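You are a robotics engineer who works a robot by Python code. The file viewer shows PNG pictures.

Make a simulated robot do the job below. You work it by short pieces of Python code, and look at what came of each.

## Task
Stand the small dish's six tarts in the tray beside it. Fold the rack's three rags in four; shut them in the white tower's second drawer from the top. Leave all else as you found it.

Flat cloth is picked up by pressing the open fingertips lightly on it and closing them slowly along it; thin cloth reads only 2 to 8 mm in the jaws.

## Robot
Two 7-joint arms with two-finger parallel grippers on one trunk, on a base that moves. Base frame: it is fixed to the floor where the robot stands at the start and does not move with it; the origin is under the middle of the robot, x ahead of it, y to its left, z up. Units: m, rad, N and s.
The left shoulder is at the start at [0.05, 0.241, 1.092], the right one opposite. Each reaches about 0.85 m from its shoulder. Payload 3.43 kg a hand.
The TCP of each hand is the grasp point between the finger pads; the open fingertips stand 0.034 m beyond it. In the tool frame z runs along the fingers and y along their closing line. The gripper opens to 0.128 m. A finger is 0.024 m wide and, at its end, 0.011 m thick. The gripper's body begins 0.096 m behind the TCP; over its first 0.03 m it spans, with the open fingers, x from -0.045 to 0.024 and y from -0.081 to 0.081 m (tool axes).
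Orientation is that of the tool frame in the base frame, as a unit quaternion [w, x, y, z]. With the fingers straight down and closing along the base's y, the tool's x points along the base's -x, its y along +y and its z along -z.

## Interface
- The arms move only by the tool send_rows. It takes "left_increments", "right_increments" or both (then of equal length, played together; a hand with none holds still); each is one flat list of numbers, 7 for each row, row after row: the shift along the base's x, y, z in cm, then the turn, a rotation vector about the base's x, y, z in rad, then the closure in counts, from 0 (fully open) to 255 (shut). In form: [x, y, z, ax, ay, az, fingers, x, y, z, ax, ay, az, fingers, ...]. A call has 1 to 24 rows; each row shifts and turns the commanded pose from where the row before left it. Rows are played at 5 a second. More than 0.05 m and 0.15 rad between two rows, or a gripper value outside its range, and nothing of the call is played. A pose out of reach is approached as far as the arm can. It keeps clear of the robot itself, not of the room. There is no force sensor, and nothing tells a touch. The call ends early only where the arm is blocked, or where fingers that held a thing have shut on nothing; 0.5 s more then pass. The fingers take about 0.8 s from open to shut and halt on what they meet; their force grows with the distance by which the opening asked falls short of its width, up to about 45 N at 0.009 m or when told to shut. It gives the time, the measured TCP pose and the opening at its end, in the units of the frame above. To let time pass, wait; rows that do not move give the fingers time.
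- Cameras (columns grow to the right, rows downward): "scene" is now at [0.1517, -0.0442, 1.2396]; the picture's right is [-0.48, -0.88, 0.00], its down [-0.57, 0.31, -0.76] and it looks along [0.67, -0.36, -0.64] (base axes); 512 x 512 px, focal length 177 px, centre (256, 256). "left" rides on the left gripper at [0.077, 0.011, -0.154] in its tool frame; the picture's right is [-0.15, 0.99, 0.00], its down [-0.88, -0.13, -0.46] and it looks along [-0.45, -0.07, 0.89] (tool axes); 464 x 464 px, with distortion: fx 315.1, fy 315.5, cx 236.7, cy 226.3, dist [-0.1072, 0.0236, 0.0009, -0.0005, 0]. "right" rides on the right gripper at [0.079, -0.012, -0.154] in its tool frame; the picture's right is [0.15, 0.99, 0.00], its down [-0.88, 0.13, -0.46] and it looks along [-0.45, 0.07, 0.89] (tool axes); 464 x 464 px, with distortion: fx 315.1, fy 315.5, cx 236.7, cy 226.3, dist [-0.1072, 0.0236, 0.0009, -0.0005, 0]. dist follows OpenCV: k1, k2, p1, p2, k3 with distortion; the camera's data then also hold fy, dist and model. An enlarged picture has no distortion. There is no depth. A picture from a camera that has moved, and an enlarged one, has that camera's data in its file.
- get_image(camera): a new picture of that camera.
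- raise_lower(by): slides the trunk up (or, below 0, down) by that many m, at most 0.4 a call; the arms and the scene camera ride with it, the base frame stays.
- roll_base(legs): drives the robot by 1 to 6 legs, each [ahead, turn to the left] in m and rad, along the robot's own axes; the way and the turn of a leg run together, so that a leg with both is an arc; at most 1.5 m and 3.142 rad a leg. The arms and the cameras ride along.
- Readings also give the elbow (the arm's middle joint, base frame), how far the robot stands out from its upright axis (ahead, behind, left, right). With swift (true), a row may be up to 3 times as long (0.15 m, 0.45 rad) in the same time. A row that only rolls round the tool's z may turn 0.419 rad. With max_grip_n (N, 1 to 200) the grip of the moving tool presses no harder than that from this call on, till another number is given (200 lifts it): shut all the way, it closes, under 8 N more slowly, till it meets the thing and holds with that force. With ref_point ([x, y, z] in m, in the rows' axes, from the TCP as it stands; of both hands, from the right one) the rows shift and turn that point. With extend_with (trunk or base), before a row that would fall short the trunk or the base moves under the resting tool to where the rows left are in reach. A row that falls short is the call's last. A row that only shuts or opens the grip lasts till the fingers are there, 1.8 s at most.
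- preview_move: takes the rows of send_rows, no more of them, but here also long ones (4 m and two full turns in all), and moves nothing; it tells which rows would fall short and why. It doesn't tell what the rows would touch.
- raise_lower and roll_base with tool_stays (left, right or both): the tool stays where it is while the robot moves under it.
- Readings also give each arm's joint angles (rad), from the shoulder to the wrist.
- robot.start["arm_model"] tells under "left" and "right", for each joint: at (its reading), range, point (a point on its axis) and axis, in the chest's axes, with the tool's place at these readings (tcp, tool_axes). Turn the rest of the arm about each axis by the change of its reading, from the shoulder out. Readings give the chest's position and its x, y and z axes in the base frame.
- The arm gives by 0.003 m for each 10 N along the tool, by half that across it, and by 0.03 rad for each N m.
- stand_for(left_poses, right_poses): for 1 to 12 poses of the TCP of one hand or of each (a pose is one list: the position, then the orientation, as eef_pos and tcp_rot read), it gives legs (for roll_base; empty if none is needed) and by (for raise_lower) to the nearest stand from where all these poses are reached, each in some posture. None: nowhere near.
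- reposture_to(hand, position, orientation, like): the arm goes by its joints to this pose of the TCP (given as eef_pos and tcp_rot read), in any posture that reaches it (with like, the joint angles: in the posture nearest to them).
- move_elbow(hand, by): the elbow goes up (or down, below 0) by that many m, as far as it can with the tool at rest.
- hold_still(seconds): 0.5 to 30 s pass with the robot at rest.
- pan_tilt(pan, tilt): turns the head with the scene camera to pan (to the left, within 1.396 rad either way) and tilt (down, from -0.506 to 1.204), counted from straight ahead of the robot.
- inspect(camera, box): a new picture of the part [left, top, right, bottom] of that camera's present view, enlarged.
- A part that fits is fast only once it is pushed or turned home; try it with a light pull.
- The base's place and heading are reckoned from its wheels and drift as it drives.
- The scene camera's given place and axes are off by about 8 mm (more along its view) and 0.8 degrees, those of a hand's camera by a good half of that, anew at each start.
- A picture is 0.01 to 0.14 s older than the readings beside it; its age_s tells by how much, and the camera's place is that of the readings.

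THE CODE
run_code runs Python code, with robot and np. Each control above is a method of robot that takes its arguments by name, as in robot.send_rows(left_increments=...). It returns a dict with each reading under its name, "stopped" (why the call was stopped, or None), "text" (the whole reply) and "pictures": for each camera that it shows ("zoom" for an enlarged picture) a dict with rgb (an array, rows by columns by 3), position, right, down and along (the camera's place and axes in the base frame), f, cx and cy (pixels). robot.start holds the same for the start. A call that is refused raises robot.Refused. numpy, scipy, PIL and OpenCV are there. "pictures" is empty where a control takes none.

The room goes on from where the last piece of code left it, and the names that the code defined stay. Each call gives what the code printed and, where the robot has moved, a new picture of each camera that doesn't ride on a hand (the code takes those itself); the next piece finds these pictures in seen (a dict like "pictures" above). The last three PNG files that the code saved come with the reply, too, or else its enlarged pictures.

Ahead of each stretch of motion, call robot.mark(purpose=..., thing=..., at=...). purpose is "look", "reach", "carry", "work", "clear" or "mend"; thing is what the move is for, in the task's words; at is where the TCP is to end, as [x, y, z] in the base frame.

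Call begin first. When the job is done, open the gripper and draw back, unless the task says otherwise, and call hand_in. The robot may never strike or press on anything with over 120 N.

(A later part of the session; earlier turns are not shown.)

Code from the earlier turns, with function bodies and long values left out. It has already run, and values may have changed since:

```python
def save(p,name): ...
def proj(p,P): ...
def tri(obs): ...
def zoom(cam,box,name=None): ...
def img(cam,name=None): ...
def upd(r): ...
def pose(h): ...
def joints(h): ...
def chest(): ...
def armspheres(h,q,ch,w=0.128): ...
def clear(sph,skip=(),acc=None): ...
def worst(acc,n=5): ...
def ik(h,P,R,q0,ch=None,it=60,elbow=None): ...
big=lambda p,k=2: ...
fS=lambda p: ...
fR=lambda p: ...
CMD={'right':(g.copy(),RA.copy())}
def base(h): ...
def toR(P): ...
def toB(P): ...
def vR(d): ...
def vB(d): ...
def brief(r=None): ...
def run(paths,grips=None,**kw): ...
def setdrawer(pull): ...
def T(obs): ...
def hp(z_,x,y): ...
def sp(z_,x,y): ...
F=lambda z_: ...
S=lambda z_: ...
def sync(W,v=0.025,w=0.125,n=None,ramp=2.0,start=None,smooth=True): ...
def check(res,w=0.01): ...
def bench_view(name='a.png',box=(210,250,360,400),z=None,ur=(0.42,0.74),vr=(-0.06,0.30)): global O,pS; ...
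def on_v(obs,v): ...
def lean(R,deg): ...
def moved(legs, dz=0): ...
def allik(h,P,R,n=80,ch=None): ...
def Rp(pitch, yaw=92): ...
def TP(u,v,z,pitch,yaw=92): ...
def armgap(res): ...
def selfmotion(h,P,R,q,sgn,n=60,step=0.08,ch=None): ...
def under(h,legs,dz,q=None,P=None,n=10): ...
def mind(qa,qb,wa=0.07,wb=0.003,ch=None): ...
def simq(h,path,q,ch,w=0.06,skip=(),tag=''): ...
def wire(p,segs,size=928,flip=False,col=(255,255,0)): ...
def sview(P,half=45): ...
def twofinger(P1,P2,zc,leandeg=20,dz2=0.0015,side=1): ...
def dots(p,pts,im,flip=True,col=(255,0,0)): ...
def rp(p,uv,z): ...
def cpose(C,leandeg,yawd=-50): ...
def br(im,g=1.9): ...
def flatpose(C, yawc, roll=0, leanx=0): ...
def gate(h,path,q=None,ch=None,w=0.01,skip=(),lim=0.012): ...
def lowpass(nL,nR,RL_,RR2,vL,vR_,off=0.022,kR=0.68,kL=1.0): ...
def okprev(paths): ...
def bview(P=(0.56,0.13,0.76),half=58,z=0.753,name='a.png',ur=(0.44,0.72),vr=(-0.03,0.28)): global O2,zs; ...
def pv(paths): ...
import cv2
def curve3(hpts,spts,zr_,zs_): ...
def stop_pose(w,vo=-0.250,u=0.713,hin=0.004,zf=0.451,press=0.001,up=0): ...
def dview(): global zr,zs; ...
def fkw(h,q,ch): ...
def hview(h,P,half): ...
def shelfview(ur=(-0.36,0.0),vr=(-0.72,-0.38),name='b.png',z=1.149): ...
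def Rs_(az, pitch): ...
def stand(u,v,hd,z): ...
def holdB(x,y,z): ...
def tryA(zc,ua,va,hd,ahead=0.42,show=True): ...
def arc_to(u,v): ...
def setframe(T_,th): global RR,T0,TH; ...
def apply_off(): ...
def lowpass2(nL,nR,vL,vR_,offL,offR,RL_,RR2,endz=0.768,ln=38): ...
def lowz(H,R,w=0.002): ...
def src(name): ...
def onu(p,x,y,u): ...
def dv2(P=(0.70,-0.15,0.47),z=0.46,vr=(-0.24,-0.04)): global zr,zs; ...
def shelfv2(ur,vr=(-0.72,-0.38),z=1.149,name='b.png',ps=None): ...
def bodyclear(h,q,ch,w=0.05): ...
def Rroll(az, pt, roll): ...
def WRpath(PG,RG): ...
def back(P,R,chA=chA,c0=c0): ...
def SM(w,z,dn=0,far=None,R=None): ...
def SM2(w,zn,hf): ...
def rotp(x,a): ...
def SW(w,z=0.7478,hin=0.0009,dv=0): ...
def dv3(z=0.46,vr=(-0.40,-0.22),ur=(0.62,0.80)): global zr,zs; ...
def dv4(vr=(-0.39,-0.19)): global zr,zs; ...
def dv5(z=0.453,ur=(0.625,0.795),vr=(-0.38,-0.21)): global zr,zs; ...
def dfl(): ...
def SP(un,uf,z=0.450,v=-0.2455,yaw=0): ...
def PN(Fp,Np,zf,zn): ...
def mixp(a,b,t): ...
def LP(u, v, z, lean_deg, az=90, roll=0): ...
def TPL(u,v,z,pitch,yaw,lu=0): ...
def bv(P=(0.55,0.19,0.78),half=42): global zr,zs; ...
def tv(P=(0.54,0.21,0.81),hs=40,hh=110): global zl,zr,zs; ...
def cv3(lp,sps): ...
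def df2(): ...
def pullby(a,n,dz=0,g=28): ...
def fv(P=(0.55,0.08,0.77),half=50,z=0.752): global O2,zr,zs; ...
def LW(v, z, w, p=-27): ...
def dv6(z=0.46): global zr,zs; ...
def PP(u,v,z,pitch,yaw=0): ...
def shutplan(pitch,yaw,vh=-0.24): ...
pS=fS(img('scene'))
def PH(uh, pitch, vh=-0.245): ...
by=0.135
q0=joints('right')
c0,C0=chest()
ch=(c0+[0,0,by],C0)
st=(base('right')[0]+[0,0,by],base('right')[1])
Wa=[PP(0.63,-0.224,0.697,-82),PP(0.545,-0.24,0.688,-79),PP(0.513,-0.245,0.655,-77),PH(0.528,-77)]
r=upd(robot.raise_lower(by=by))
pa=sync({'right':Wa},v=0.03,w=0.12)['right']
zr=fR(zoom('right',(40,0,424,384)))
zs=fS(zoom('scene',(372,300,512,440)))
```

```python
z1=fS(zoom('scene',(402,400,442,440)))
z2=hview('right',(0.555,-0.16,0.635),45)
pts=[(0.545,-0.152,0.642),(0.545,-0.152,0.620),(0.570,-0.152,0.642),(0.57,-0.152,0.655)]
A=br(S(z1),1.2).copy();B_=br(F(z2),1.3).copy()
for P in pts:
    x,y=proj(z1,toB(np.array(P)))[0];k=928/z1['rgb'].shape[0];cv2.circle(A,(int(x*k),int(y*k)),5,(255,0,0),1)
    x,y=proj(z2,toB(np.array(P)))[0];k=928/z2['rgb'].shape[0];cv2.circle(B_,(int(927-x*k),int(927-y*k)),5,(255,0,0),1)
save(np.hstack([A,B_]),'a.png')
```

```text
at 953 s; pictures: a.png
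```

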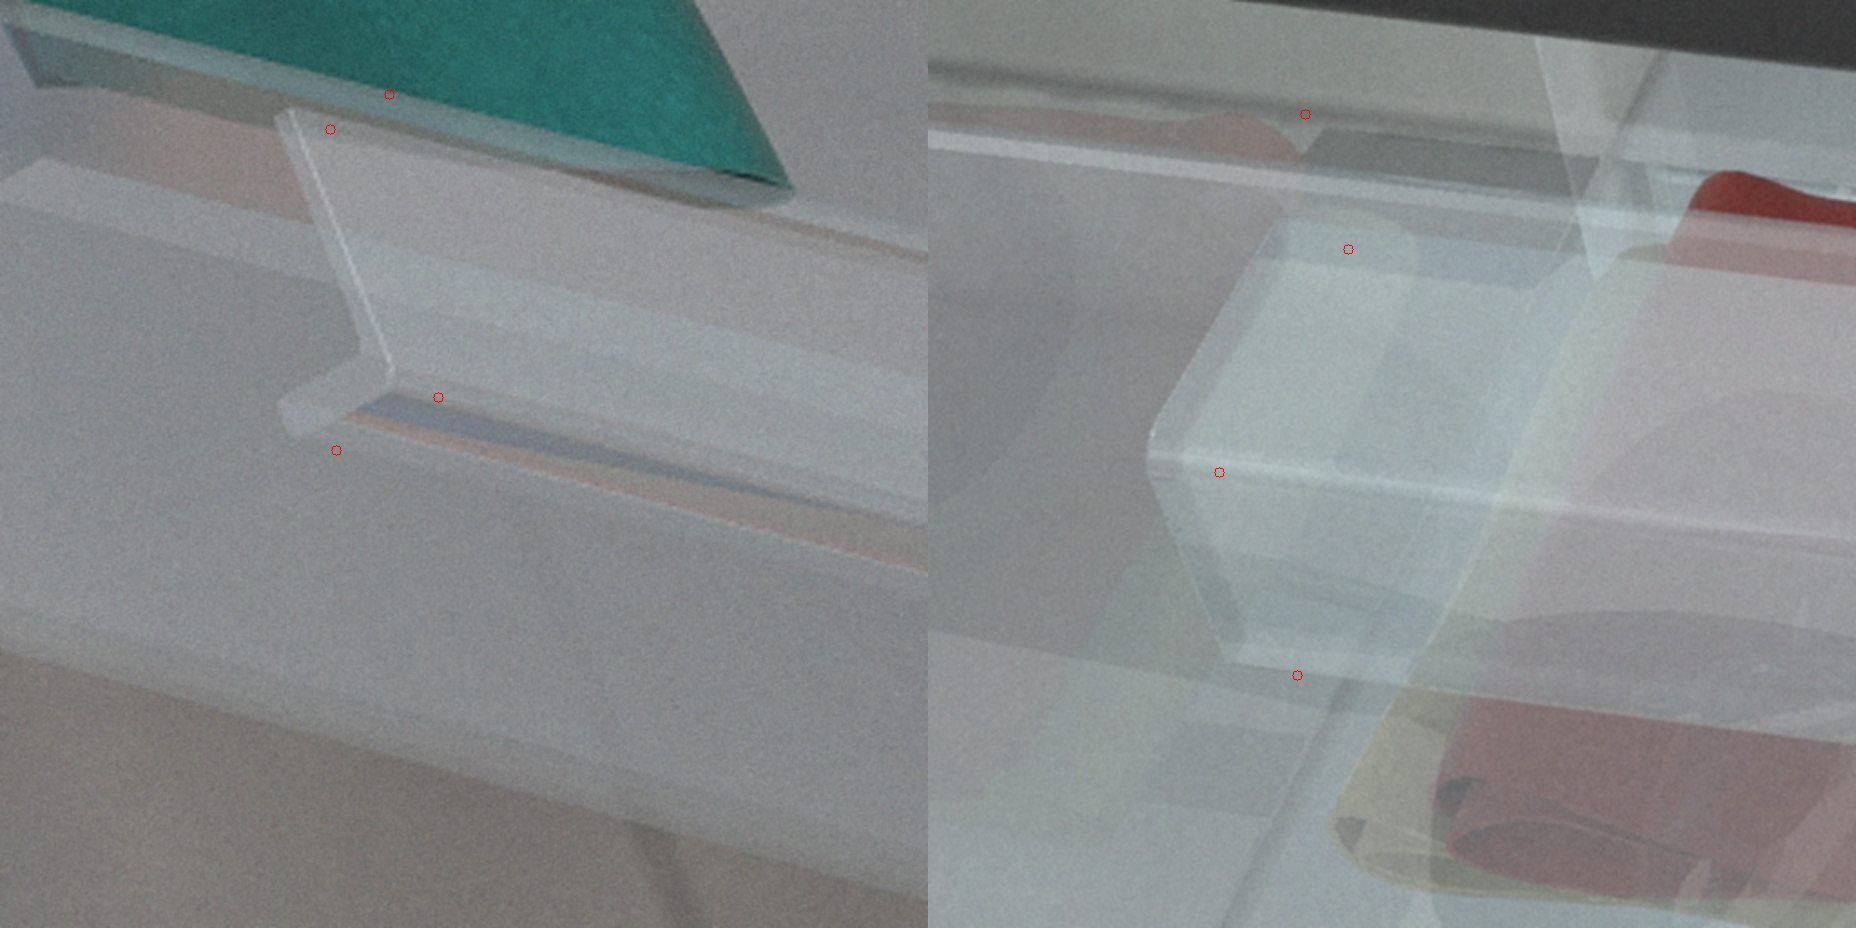

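```python
print('front top',T([sp(z1,397,383),hp(z2,1147-928,460)]),'bottom',T([sp(z1,293,437),hp(z2,1228-928,660)]),'root',T([sp(z1,292,108),hp(z2,1282-928,218)]))
us=[0.534,0.541,0.548,0.556,0.568,0.584,0.603,0.623,0.643,0.663,0.683,0.703,0.722,0.739,0.754,0.766,0.775,0.781,0.784]
path=[PH(u_,-77+ (u_-0.528)/(0.7985-0.528)*13) for u_ in us]
q=joints('right');ch=chest();acc={}
for u_,x in zip(us,path):
    setdrawer(min(0.253,0.7985-u_-0.001));q,e,pts=ik('right',x[0],x[1],q,ch);clear(armspheres('right',q,ch,0.0),[('dhandle','finger')],acc);assert e<1e-3
print(q.round(2),worst(acc,4))
assert worst(acc,1)[0][2]>0.012
robot.mark(purpose='work',thing="white tower's second drawer",at=list(map(float,PH(0.7985,-64)[0])))
run({'right':path}); brief()
zr=fR(zoom('right',(0,0,464,464)))
zs=fS(zoom('scene',(352,250,512,410)))
save(br(np.hstack([S(zs),F(zr)]),1.2),'a.png')
```

```text
front top (array([ 0.545, -0.147,  0.643]), array([0.0003, 0.0003])) bottom (array([ 0.545, -0.147,  0.621]), array([0.0001, 0.0001])) root (array([ 0.57 , -0.147,  0.644]), array([0.0001, 0.0001]))
[ 0.76  1.46 -1.5   1.33  1.47 -0.41  0.36] [('dfront', 'r.finger', 0.024), ('tower', 'r.finger', 0.047), ('tower', 'r.body', 0.065), ('tophandle', 'r.wrist', 0.067)]
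right off by mm [ 1.  -0.3  1.3]
left tcp [0.5124 0.5608 1.1549] hold [0.53   0.556  1.1282] z-axis [ 0.746 -0.199 -0.636] y-axis [ 0.254  0.967 -0.005] w 0.0439 elbow [0.227 0.749 1.064] q [ 1.26  0.89 -0.35  2.15  1.49 -1.72  0.45]
right tcp [ 0.7596 -0.2453  0.6559] hold [ 0.7648 -0.2453  0.624 ] z-axis [ 0.43  -0.001 -0.903] y-axis [ 0.002  1.    -0.001] w 0.0 elbow [ 0.434 -0.267  1.068] q [ 0.71  1.46 -1.45  1.33  1.47 -0.41  0.35]
base uv [0.1613 0.2158] head 20.4 chest z 1.1076 out [0.5, 0.28, 0.55, 0.69]
at 957 s; pictures: scene, a.png
```

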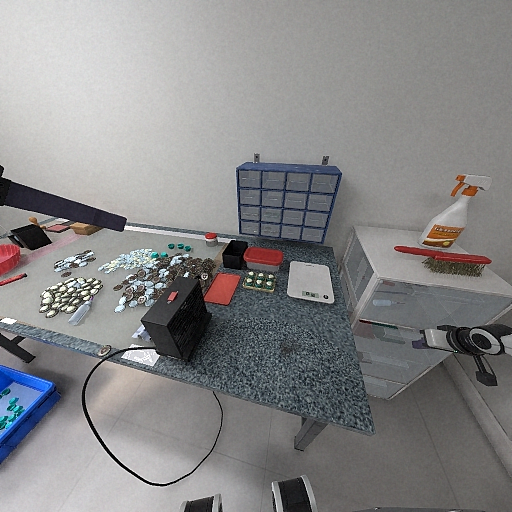

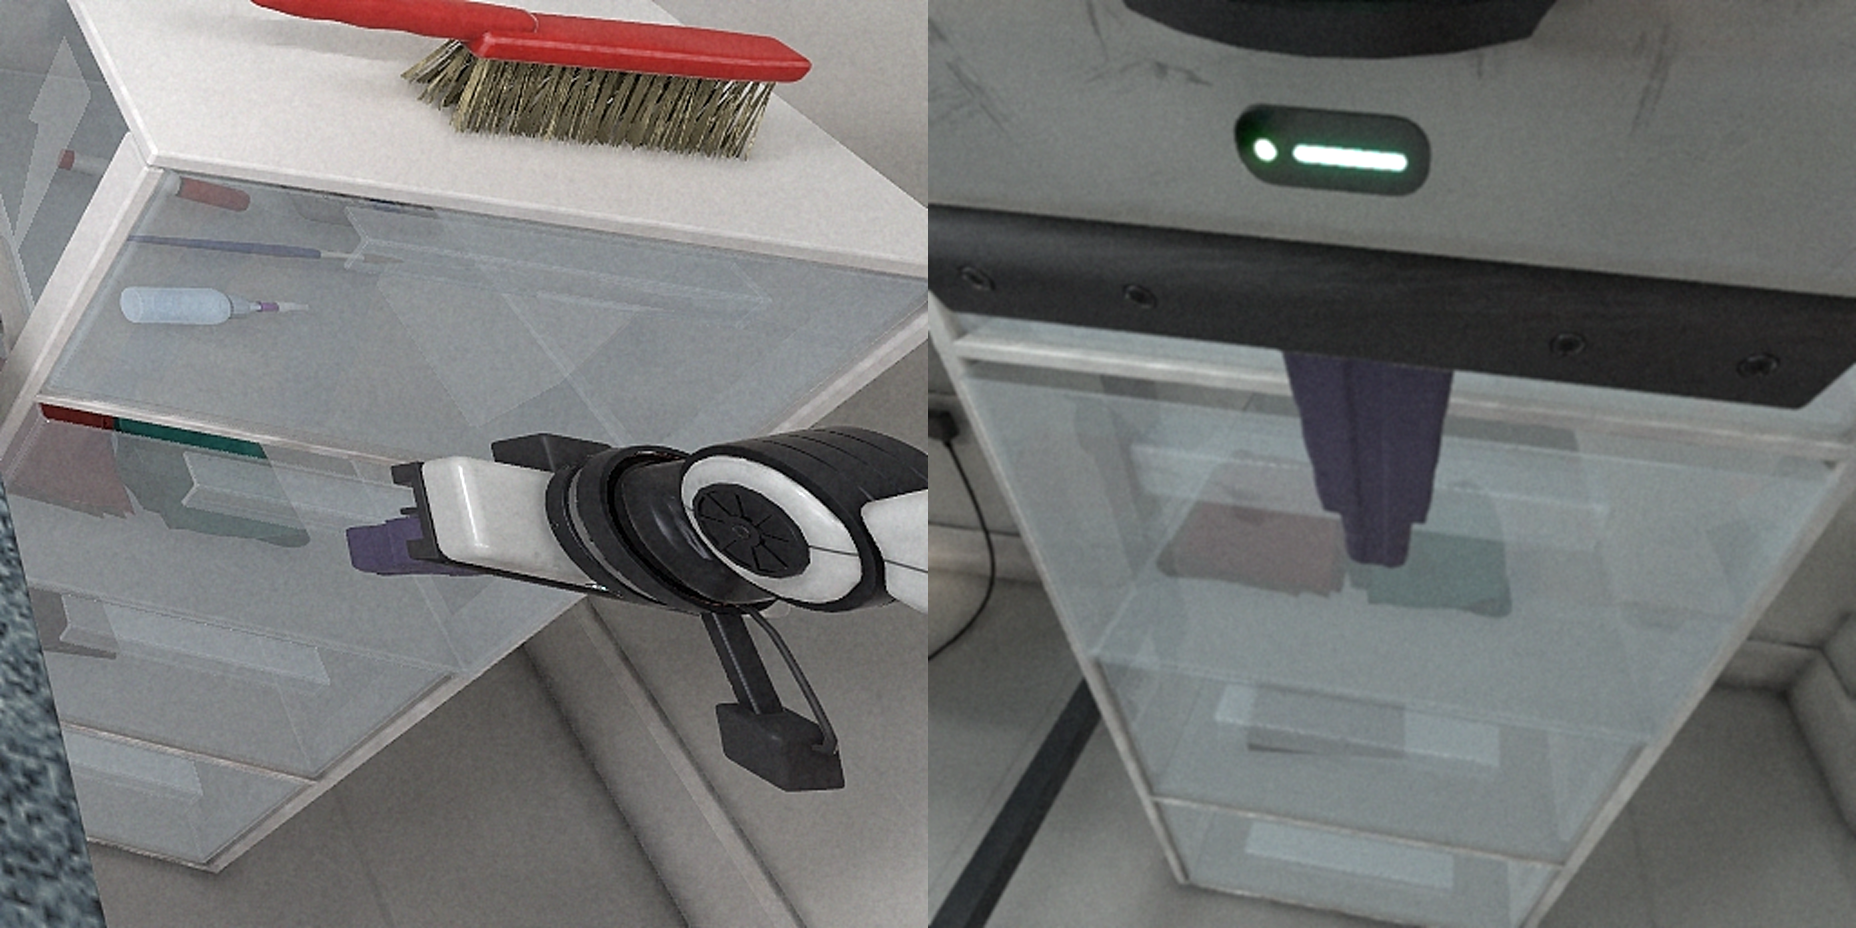

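```python
z1=sview((0.785,-0.147,0.635),14); z2=hview('right',(0.785,-0.147,0.635),40)
z3=sview((0.799,-0.147,0.42),14); z4=hview('right',(0.799,-0.147,0.42),40)
def ce(a):
    a=a.astype(np.float32);g=cv2.GaussianBlur(a,(0,0),2);m=cv2.GaussianBlur(a,(0,0),60);return np.clip(128+(g-m)*4,0,255).astype(np.uint8)
save(np.hstack([ce(S(z1)),ce(F(z2))]),'a.png');save(np.hstack([ce(S(z3)),ce(F(z4))]),'b.png')
```

```text
at 957 s; pictures: a.png, b.png
```

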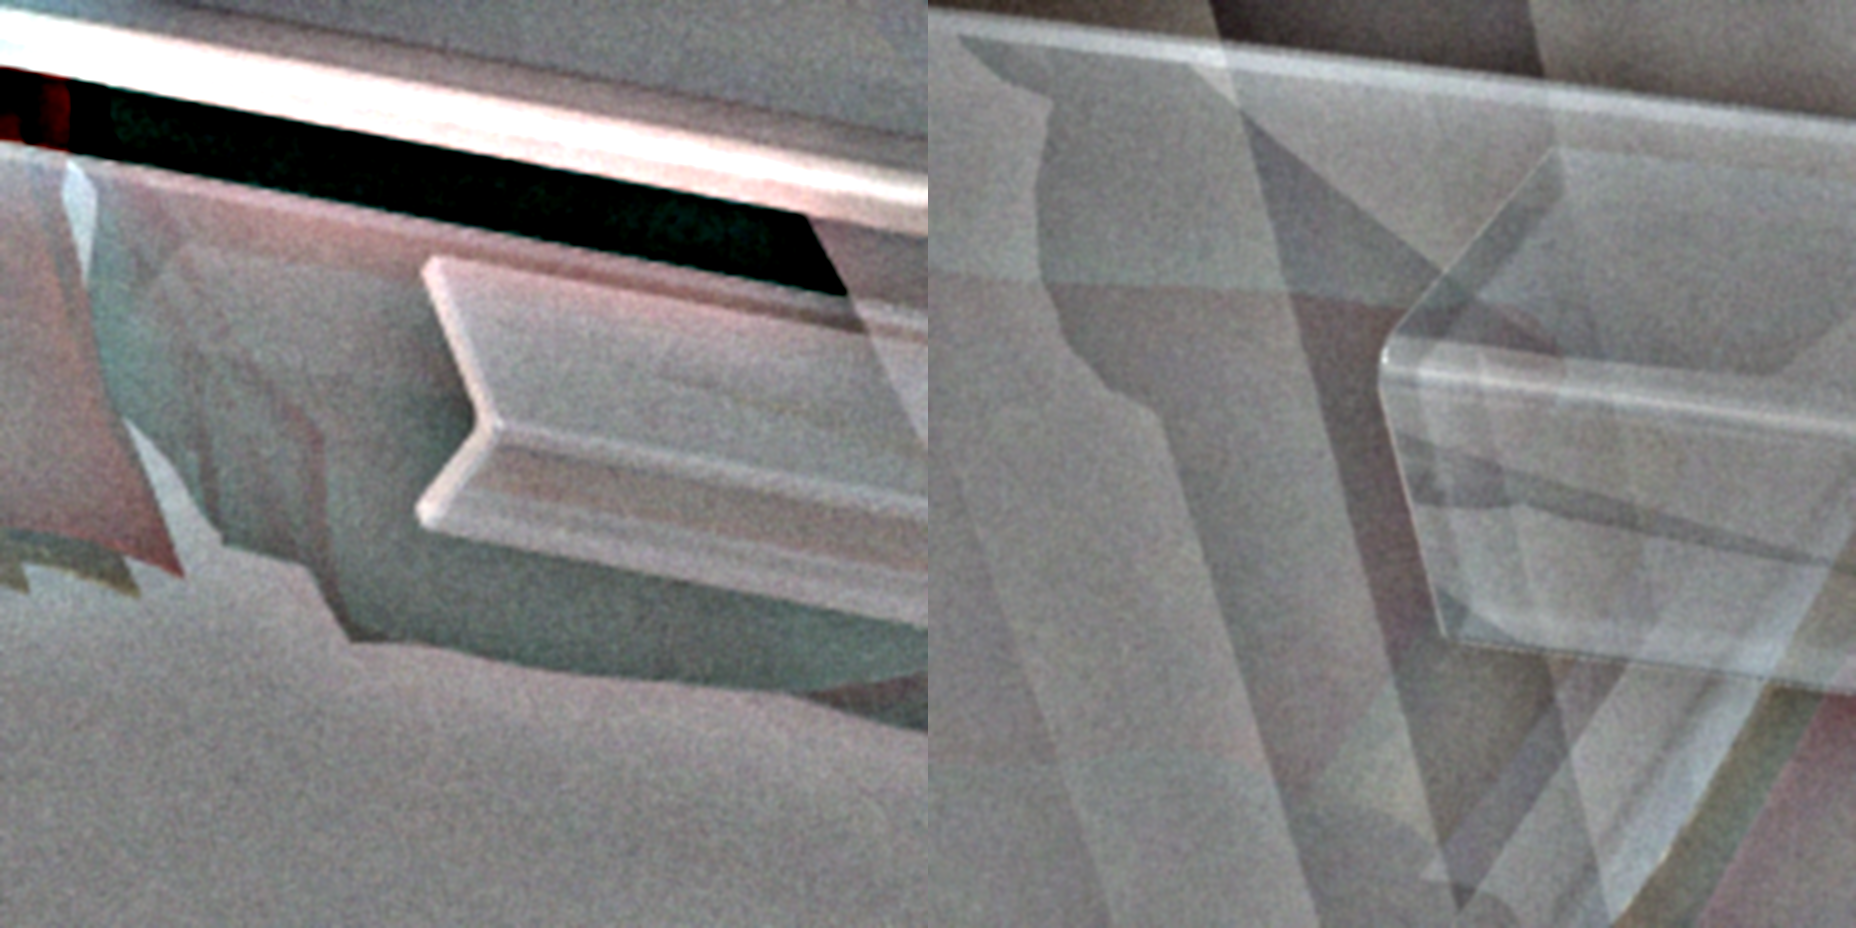

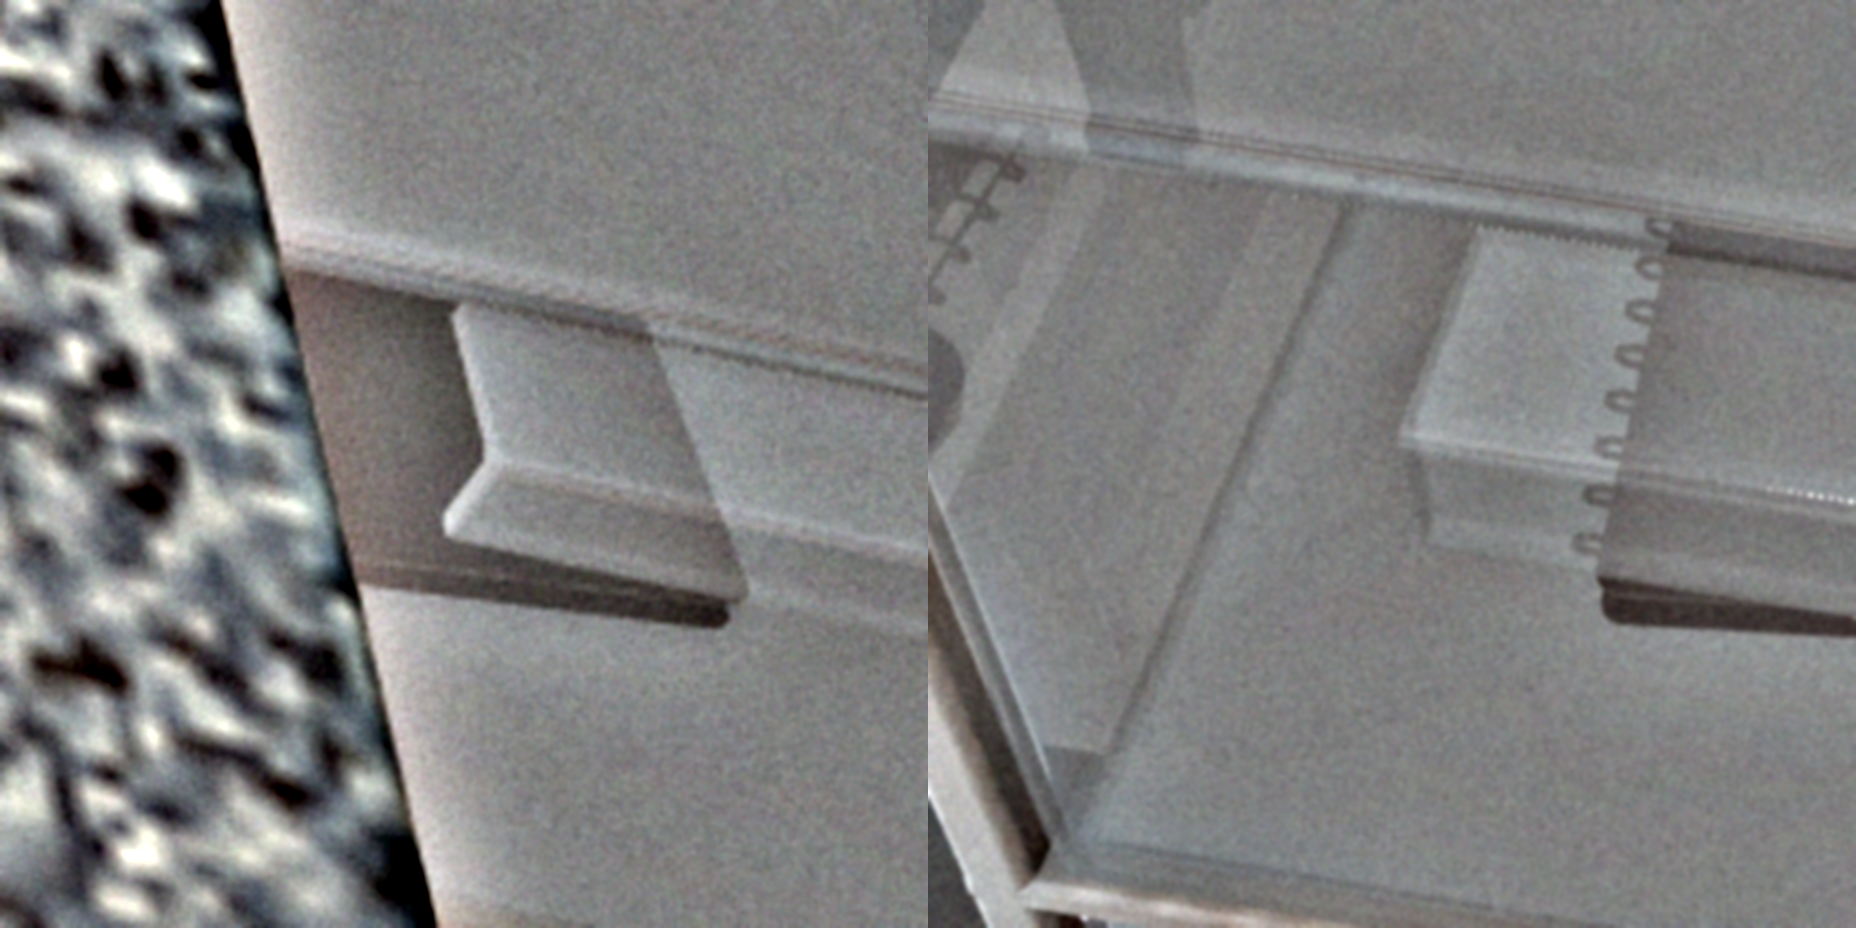

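```python
np.set_printoptions(precision=4,suppress=True)
def T4(o): P,e=tri(o)[:2]; return toR(P).round(4),np.round(e,4)
print('2nd corner',T4([sp(z1,498,428),hp(z2,1380-928,368)]),'root',T4([sp(z1,433,255),hp(z2,1556-928,147)]),'bottom',T4([sp(z1,428,527),hp(z2,1445-928,638)]))
print('3rd corner',T4([sp(z3,497,460),hp(z4,1401-928,438)]),'root',T4([sp(z3,466,303),hp(z4,1478-928,226)]),'bottom',T4([sp(z3,452,538),hp(z4,1428-928,543)]))
```

```text
2nd corner (array([ 0.7868, -0.1473,  0.6418]), array([0.0011, 0.0011])) root (array([ 0.8119, -0.1474,  0.6428]), array([0.0007, 0.0007])) bottom (array([ 0.7859, -0.1474,  0.62  ]), array([0.0009, 0.0009]))
3rd corner (array([ 0.7994, -0.1479,  0.4241]), array([0.0014, 0.0014])) root (array([ 0.8232, -0.1482,  0.4266]), array([0.0011, 0.0011])) bottom (array([ 0.7985, -0.1485,  0.402 ]), array([0.0007, 0.0007]))
at 957 s; pictures: none, as the robot has not moved
```

```python
us=[0.787,0.7905,0.7935,0.796,0.7975,0.7985]
path=[PH(u_,-77+ (u_-0.528)/(0.7985-0.528)*13) for u_ in us]
robot.mark(purpose='work',thing="white tower's second drawer",at=list(map(float,path[-1][0])))
run({'right':path}); brief(); print((vR(pose('right')[0]-CMD['right'][0])*1000).round(1))
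z1=sview((0.785,-0.147,0.635),14); z2=hview('right',(0.799,-0.147,0.635),40)
save(np.hstack([ce(S(z1)),ce(F(z2))]),'a.png')
```

```text
right off by mm [-1.4 -0.2  0.4]
left tcp [0.5123 0.5608 1.1549] hold [0.5299 0.5561 1.1282] z-axis [ 0.746 -0.199 -0.636] y-axis [ 0.254  0.967 -0.005] w 0.0439 elbow [0.226 0.749 1.064] q [ 1.25  0.9  -0.35  2.15  1.48 -1.72  0.45]
right tcp [ 0.7714 -0.2452  0.6547] hold [ 0.7767 -0.2452  0.6229] z-axis [ 0.432 -0.001 -0.902] y-axis [ 0.002  1.    -0.   ] w 0.0 elbow [ 0.442 -0.262  1.063] q [ 0.81  1.42 -1.54  1.28  1.52 -0.41  0.31]
base uv [0.1613 0.2158] head 20.4 chest z 1.1084 out [0.5, 0.28, 0.55, 0.7]
[-1.4 -0.2  0.4]
at 958 s; pictures: scene, a.png
```

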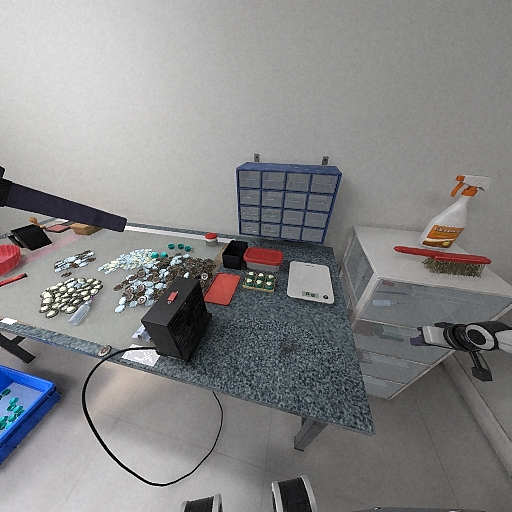

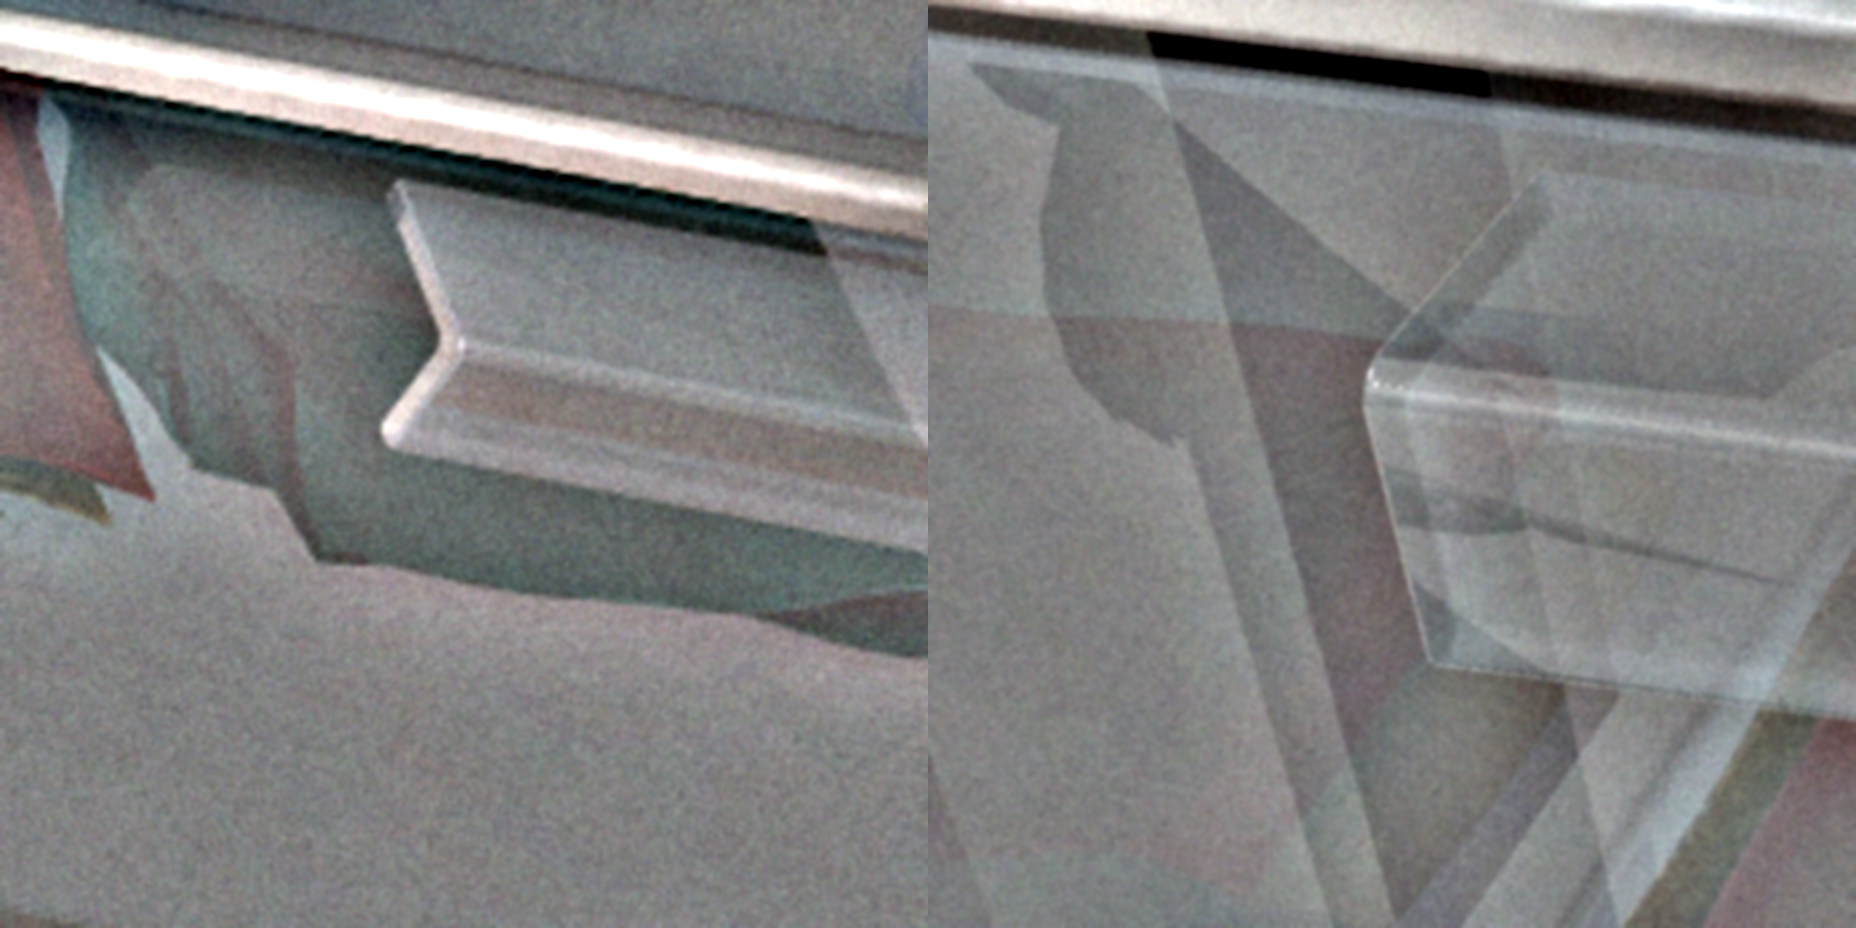

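```python
print('2nd corner',T4([sp(z1,463,347),hp(z2,1365-928,393)]),'root',T4([sp(z1,400,179),hp(z2,1541-928,173)]),'bottom',T4([sp(z1,393,446),hp(z2,1431-928,662)]))
Wc=[PP(0.75,-0.243,0.64,-66),PP(0.68,-0.225,0.72,-72),PP(0.62,-0.19,0.83,-76)]
pc=sync({'right':Wc},v=0.035,w=0.12)['right']
setdrawer(0.0)
gate('right',pc[2:],w=0.128)
gate('right',pc[:2],w=0.03,skip=[('dhandle','finger')])
```

```text
2nd corner (array([ 0.7985, -0.1474,  0.642 ]), array([0.0015, 0.0015])) root (array([ 0.8235, -0.1475,  0.643 ]), array([0.0011, 0.0011])) bottom (array([ 0.7978, -0.1474,  0.6202]), array([0.0011, 0.0011]))
right err 0.0 q [ 0.95  2.08 -1.25  2.14  1.57 -1.01  0.5 ] [('dhandle', 'r.finger', 0.069), ('post', 'r.fore', 0.07), ('post', 'r.upper', 0.07)]
right err 0.0 q [ 0.81  1.54 -1.55  1.45  1.42 -0.43  0.43] [('dfront', 'r.finger', 0.033), ('tower', 'r.finger', 0.041), ('tower', 'r.body', 0.061)]
at 958 s; pictures: none, as the robot has not moved
```

```python
Wc=[PP(0.75,-0.243,0.64,-66),PP(0.68,-0.228,0.71,-70),PP(0.62,-0.21,0.80,-72)]
pc=sync({'right':Wc},v=0.035,w=0.12)['right']
gate('right',pc[2:],w=0.128)
robot.mark(purpose='clear',thing="white tower's second drawer",at=list(map(float,Wc[-1][0])))
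n=len(pc)
gr=[255,255]+list(np.linspace(200,0,n-3))+[0]
run({'right':pc,'left':[base('left')]},{'right':gr,'left':0}); brief()
zr=fR(zoom('right',(0,0,464,464)))
zs=fS(zoom('scene',(332,160,512,410)))
zs2=fS(zoom('scene',(345,270,485,410)))
save(br(np.hstack([S(zs2),F(zr)]),1.2),'a.png')
zt_=fS(zoom('scene',(195,225,295,325))); save(S(zt_),'b.png')
```

```text
right err 0.0 q [ 0.9   2.11 -1.37  2.13  1.49 -0.78  0.49] [('dhandle', 'r.finger', 0.063), ('post', 'r.fore', 0.07), ('post', 'r.upper', 0.07)]
left tcp [0.5127 0.5606 1.155 ] hold [0.5302 0.5562 1.1282] z-axis [ 0.744 -0.191 -0.64 ] y-axis [0.252 0.968 0.004] w 0.1275 elbow [0.227 0.749 1.066] q [ 1.25  0.9  -0.35  2.15  1.48 -1.72  0.44]
right tcp [ 0.6097 -0.2103  0.8329] hold [ 0.6108 -0.2102  0.8006] z-axis [ 0.31   0.002 -0.951] y-axis [-0.005  1.     0.001] w 0.1277 elbow [ 0.286 -0.289  1.204] q [ 0.88  2.11 -1.37  2.13  1.49 -0.77  0.48]
base uv [0.1613 0.2158] head 20.4 chest z 1.11 out [0.52, 0.28, 0.55, 0.63]
at 960 s; pictures: scene, a.png, b.png
```

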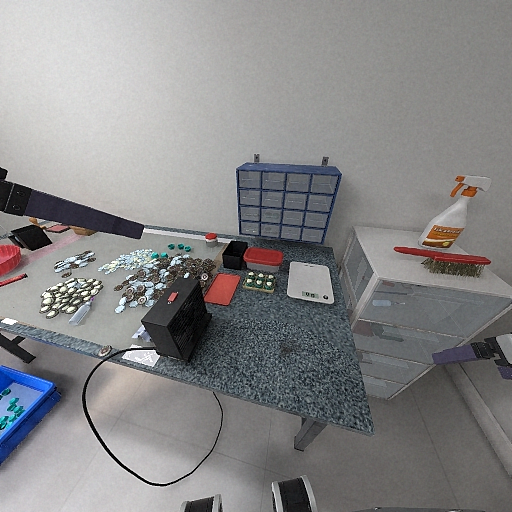

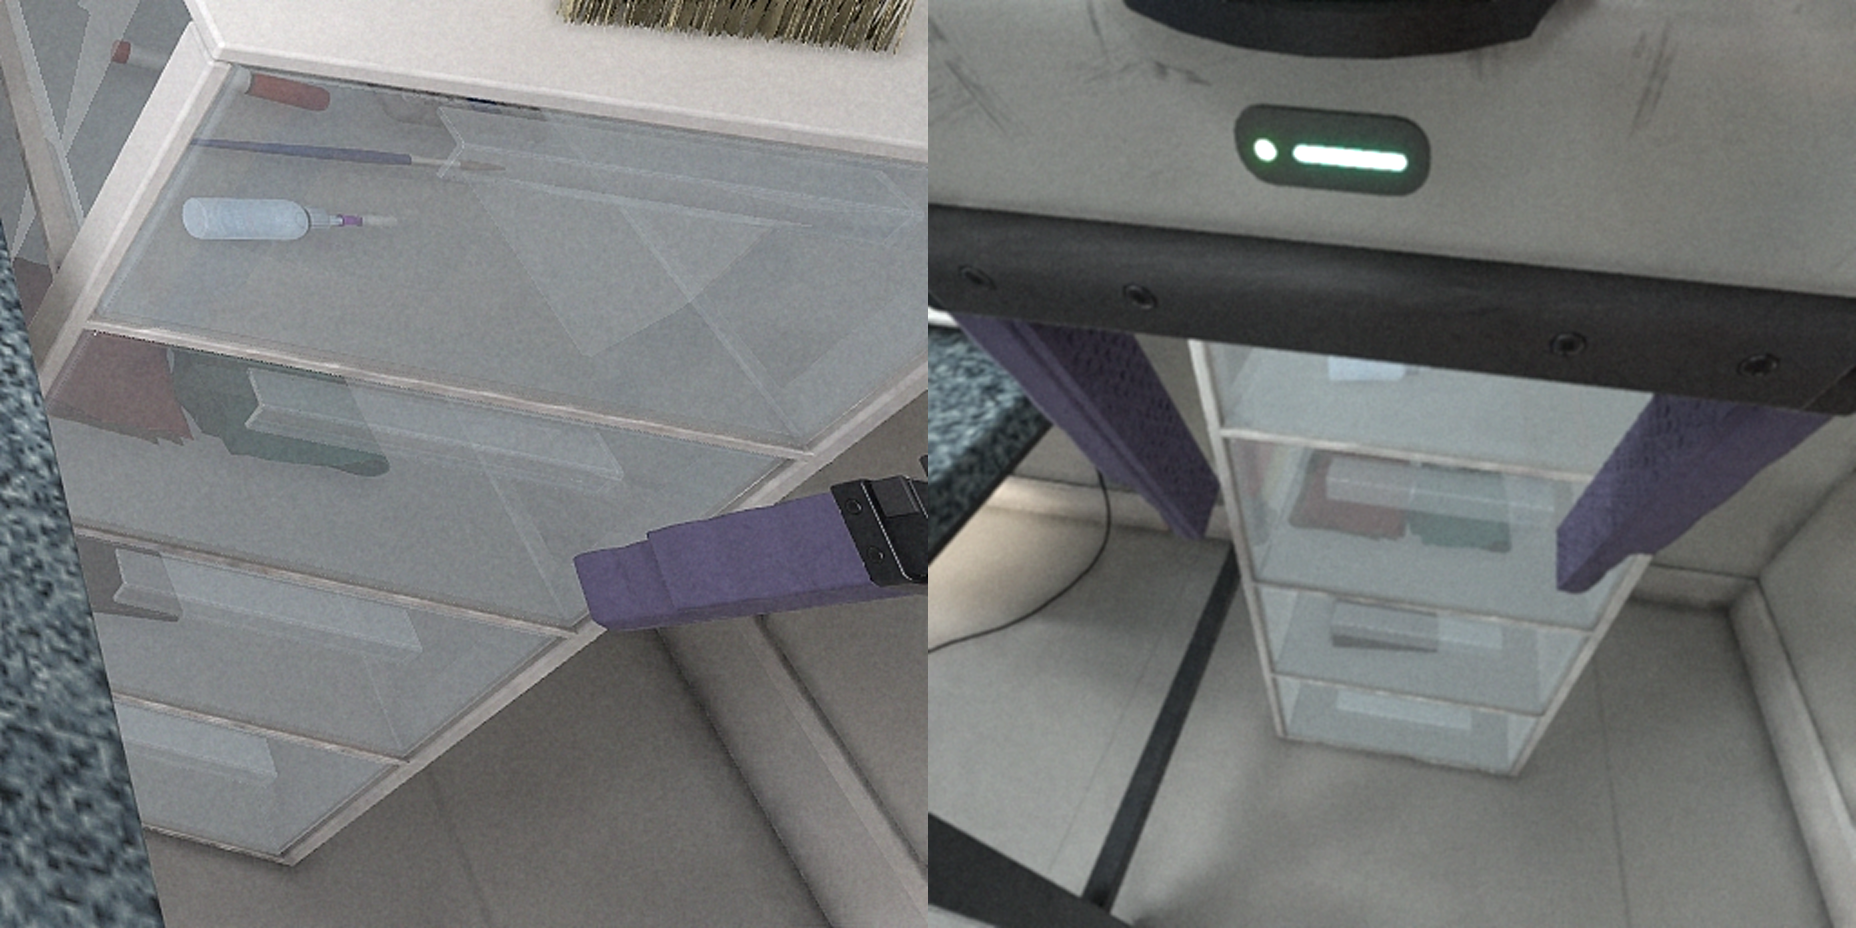

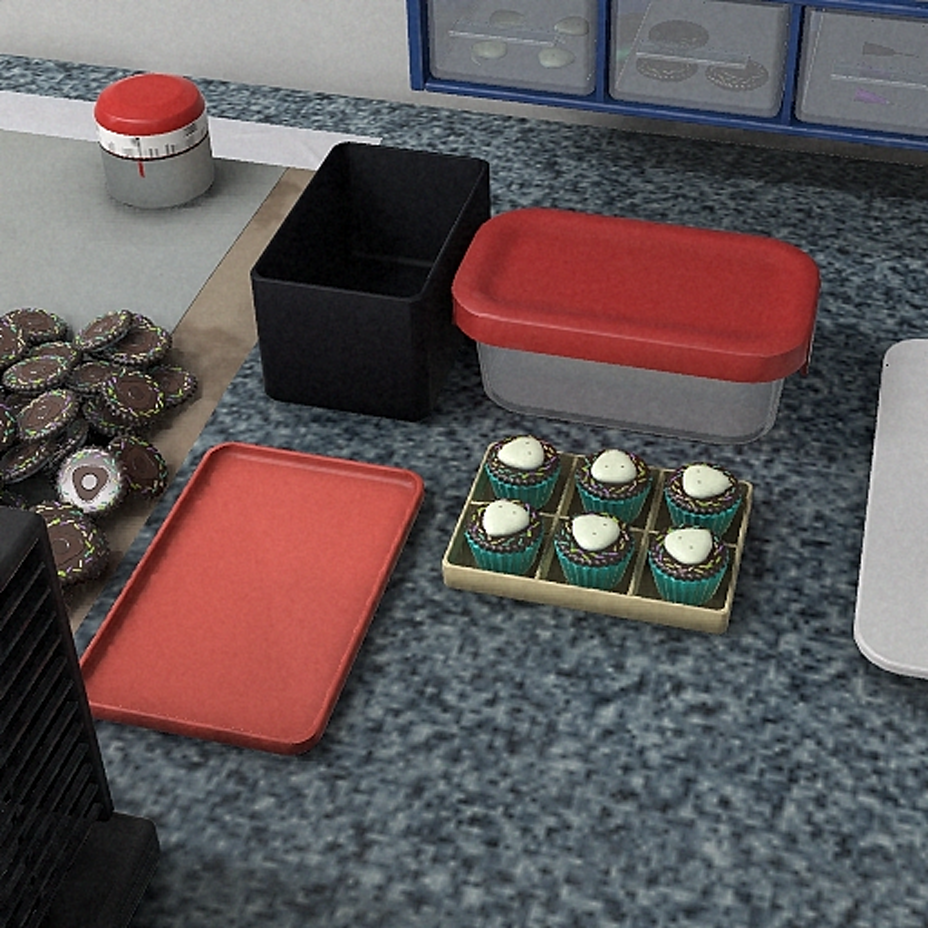

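```python
z1=sview((0.785,-0.147,0.635),14)
A=ce(S(z1)).copy();k=928/z1['rgb'].shape[0]
for P in [(0.7985,-0.1474,0.642),(0.8235,-0.1475,0.643),(0.7978,-0.1474,0.6202)]:
    x,y=proj(z1,toB(np.array(P)))[0];cv2.circle(A,(int(x*k),int(y*k)),6,(255,0,0),2)
save(A,'a.png')
a0=cv2.resize(robot.start['pictures']['scene']['rgb'],(928,928));a1=cv2.resize(img('scene')['rgb'],(928,928))
save(np.hstack([a0,a1]),'b.png')
```

```text
at 960 s; pictures: a.png, b.png
```

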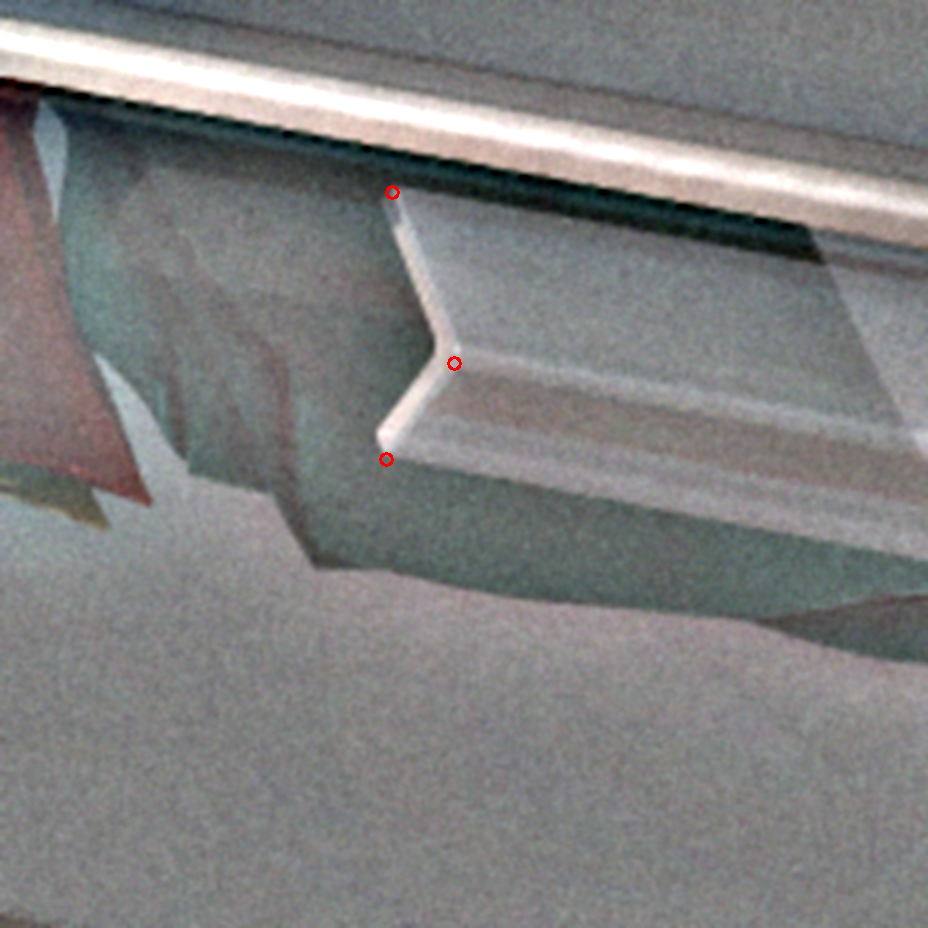

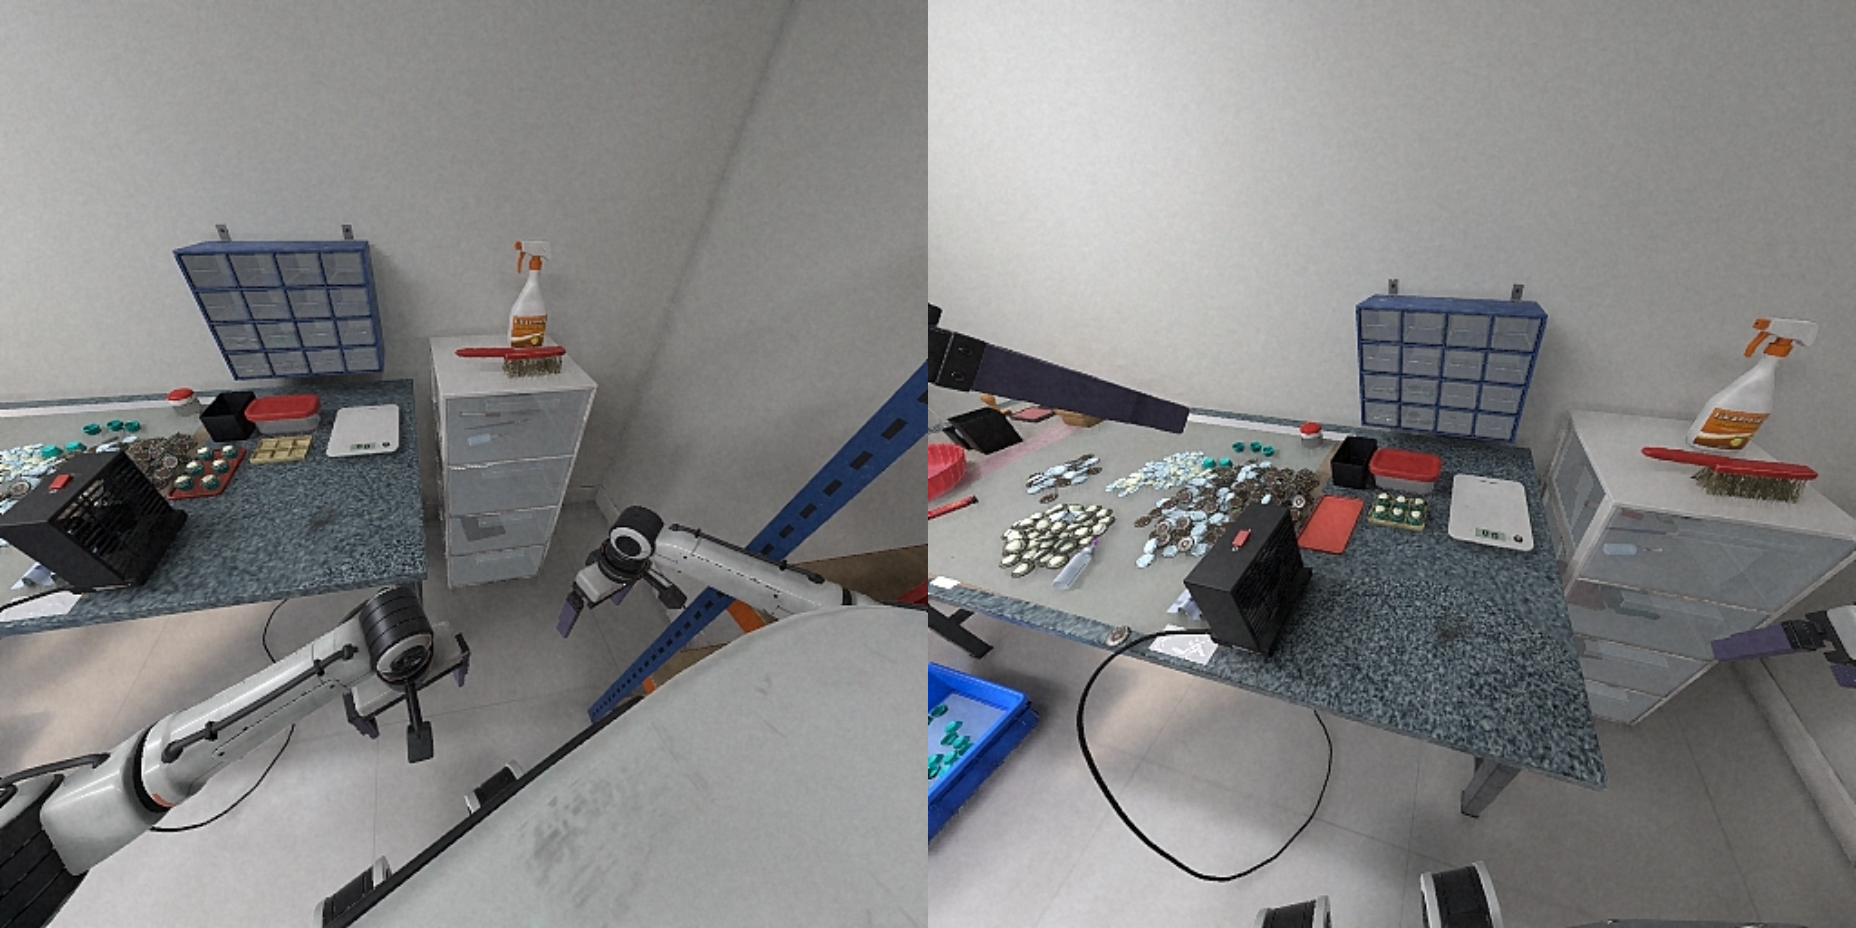

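Request:
hand_in()

```text
Handed in.
```

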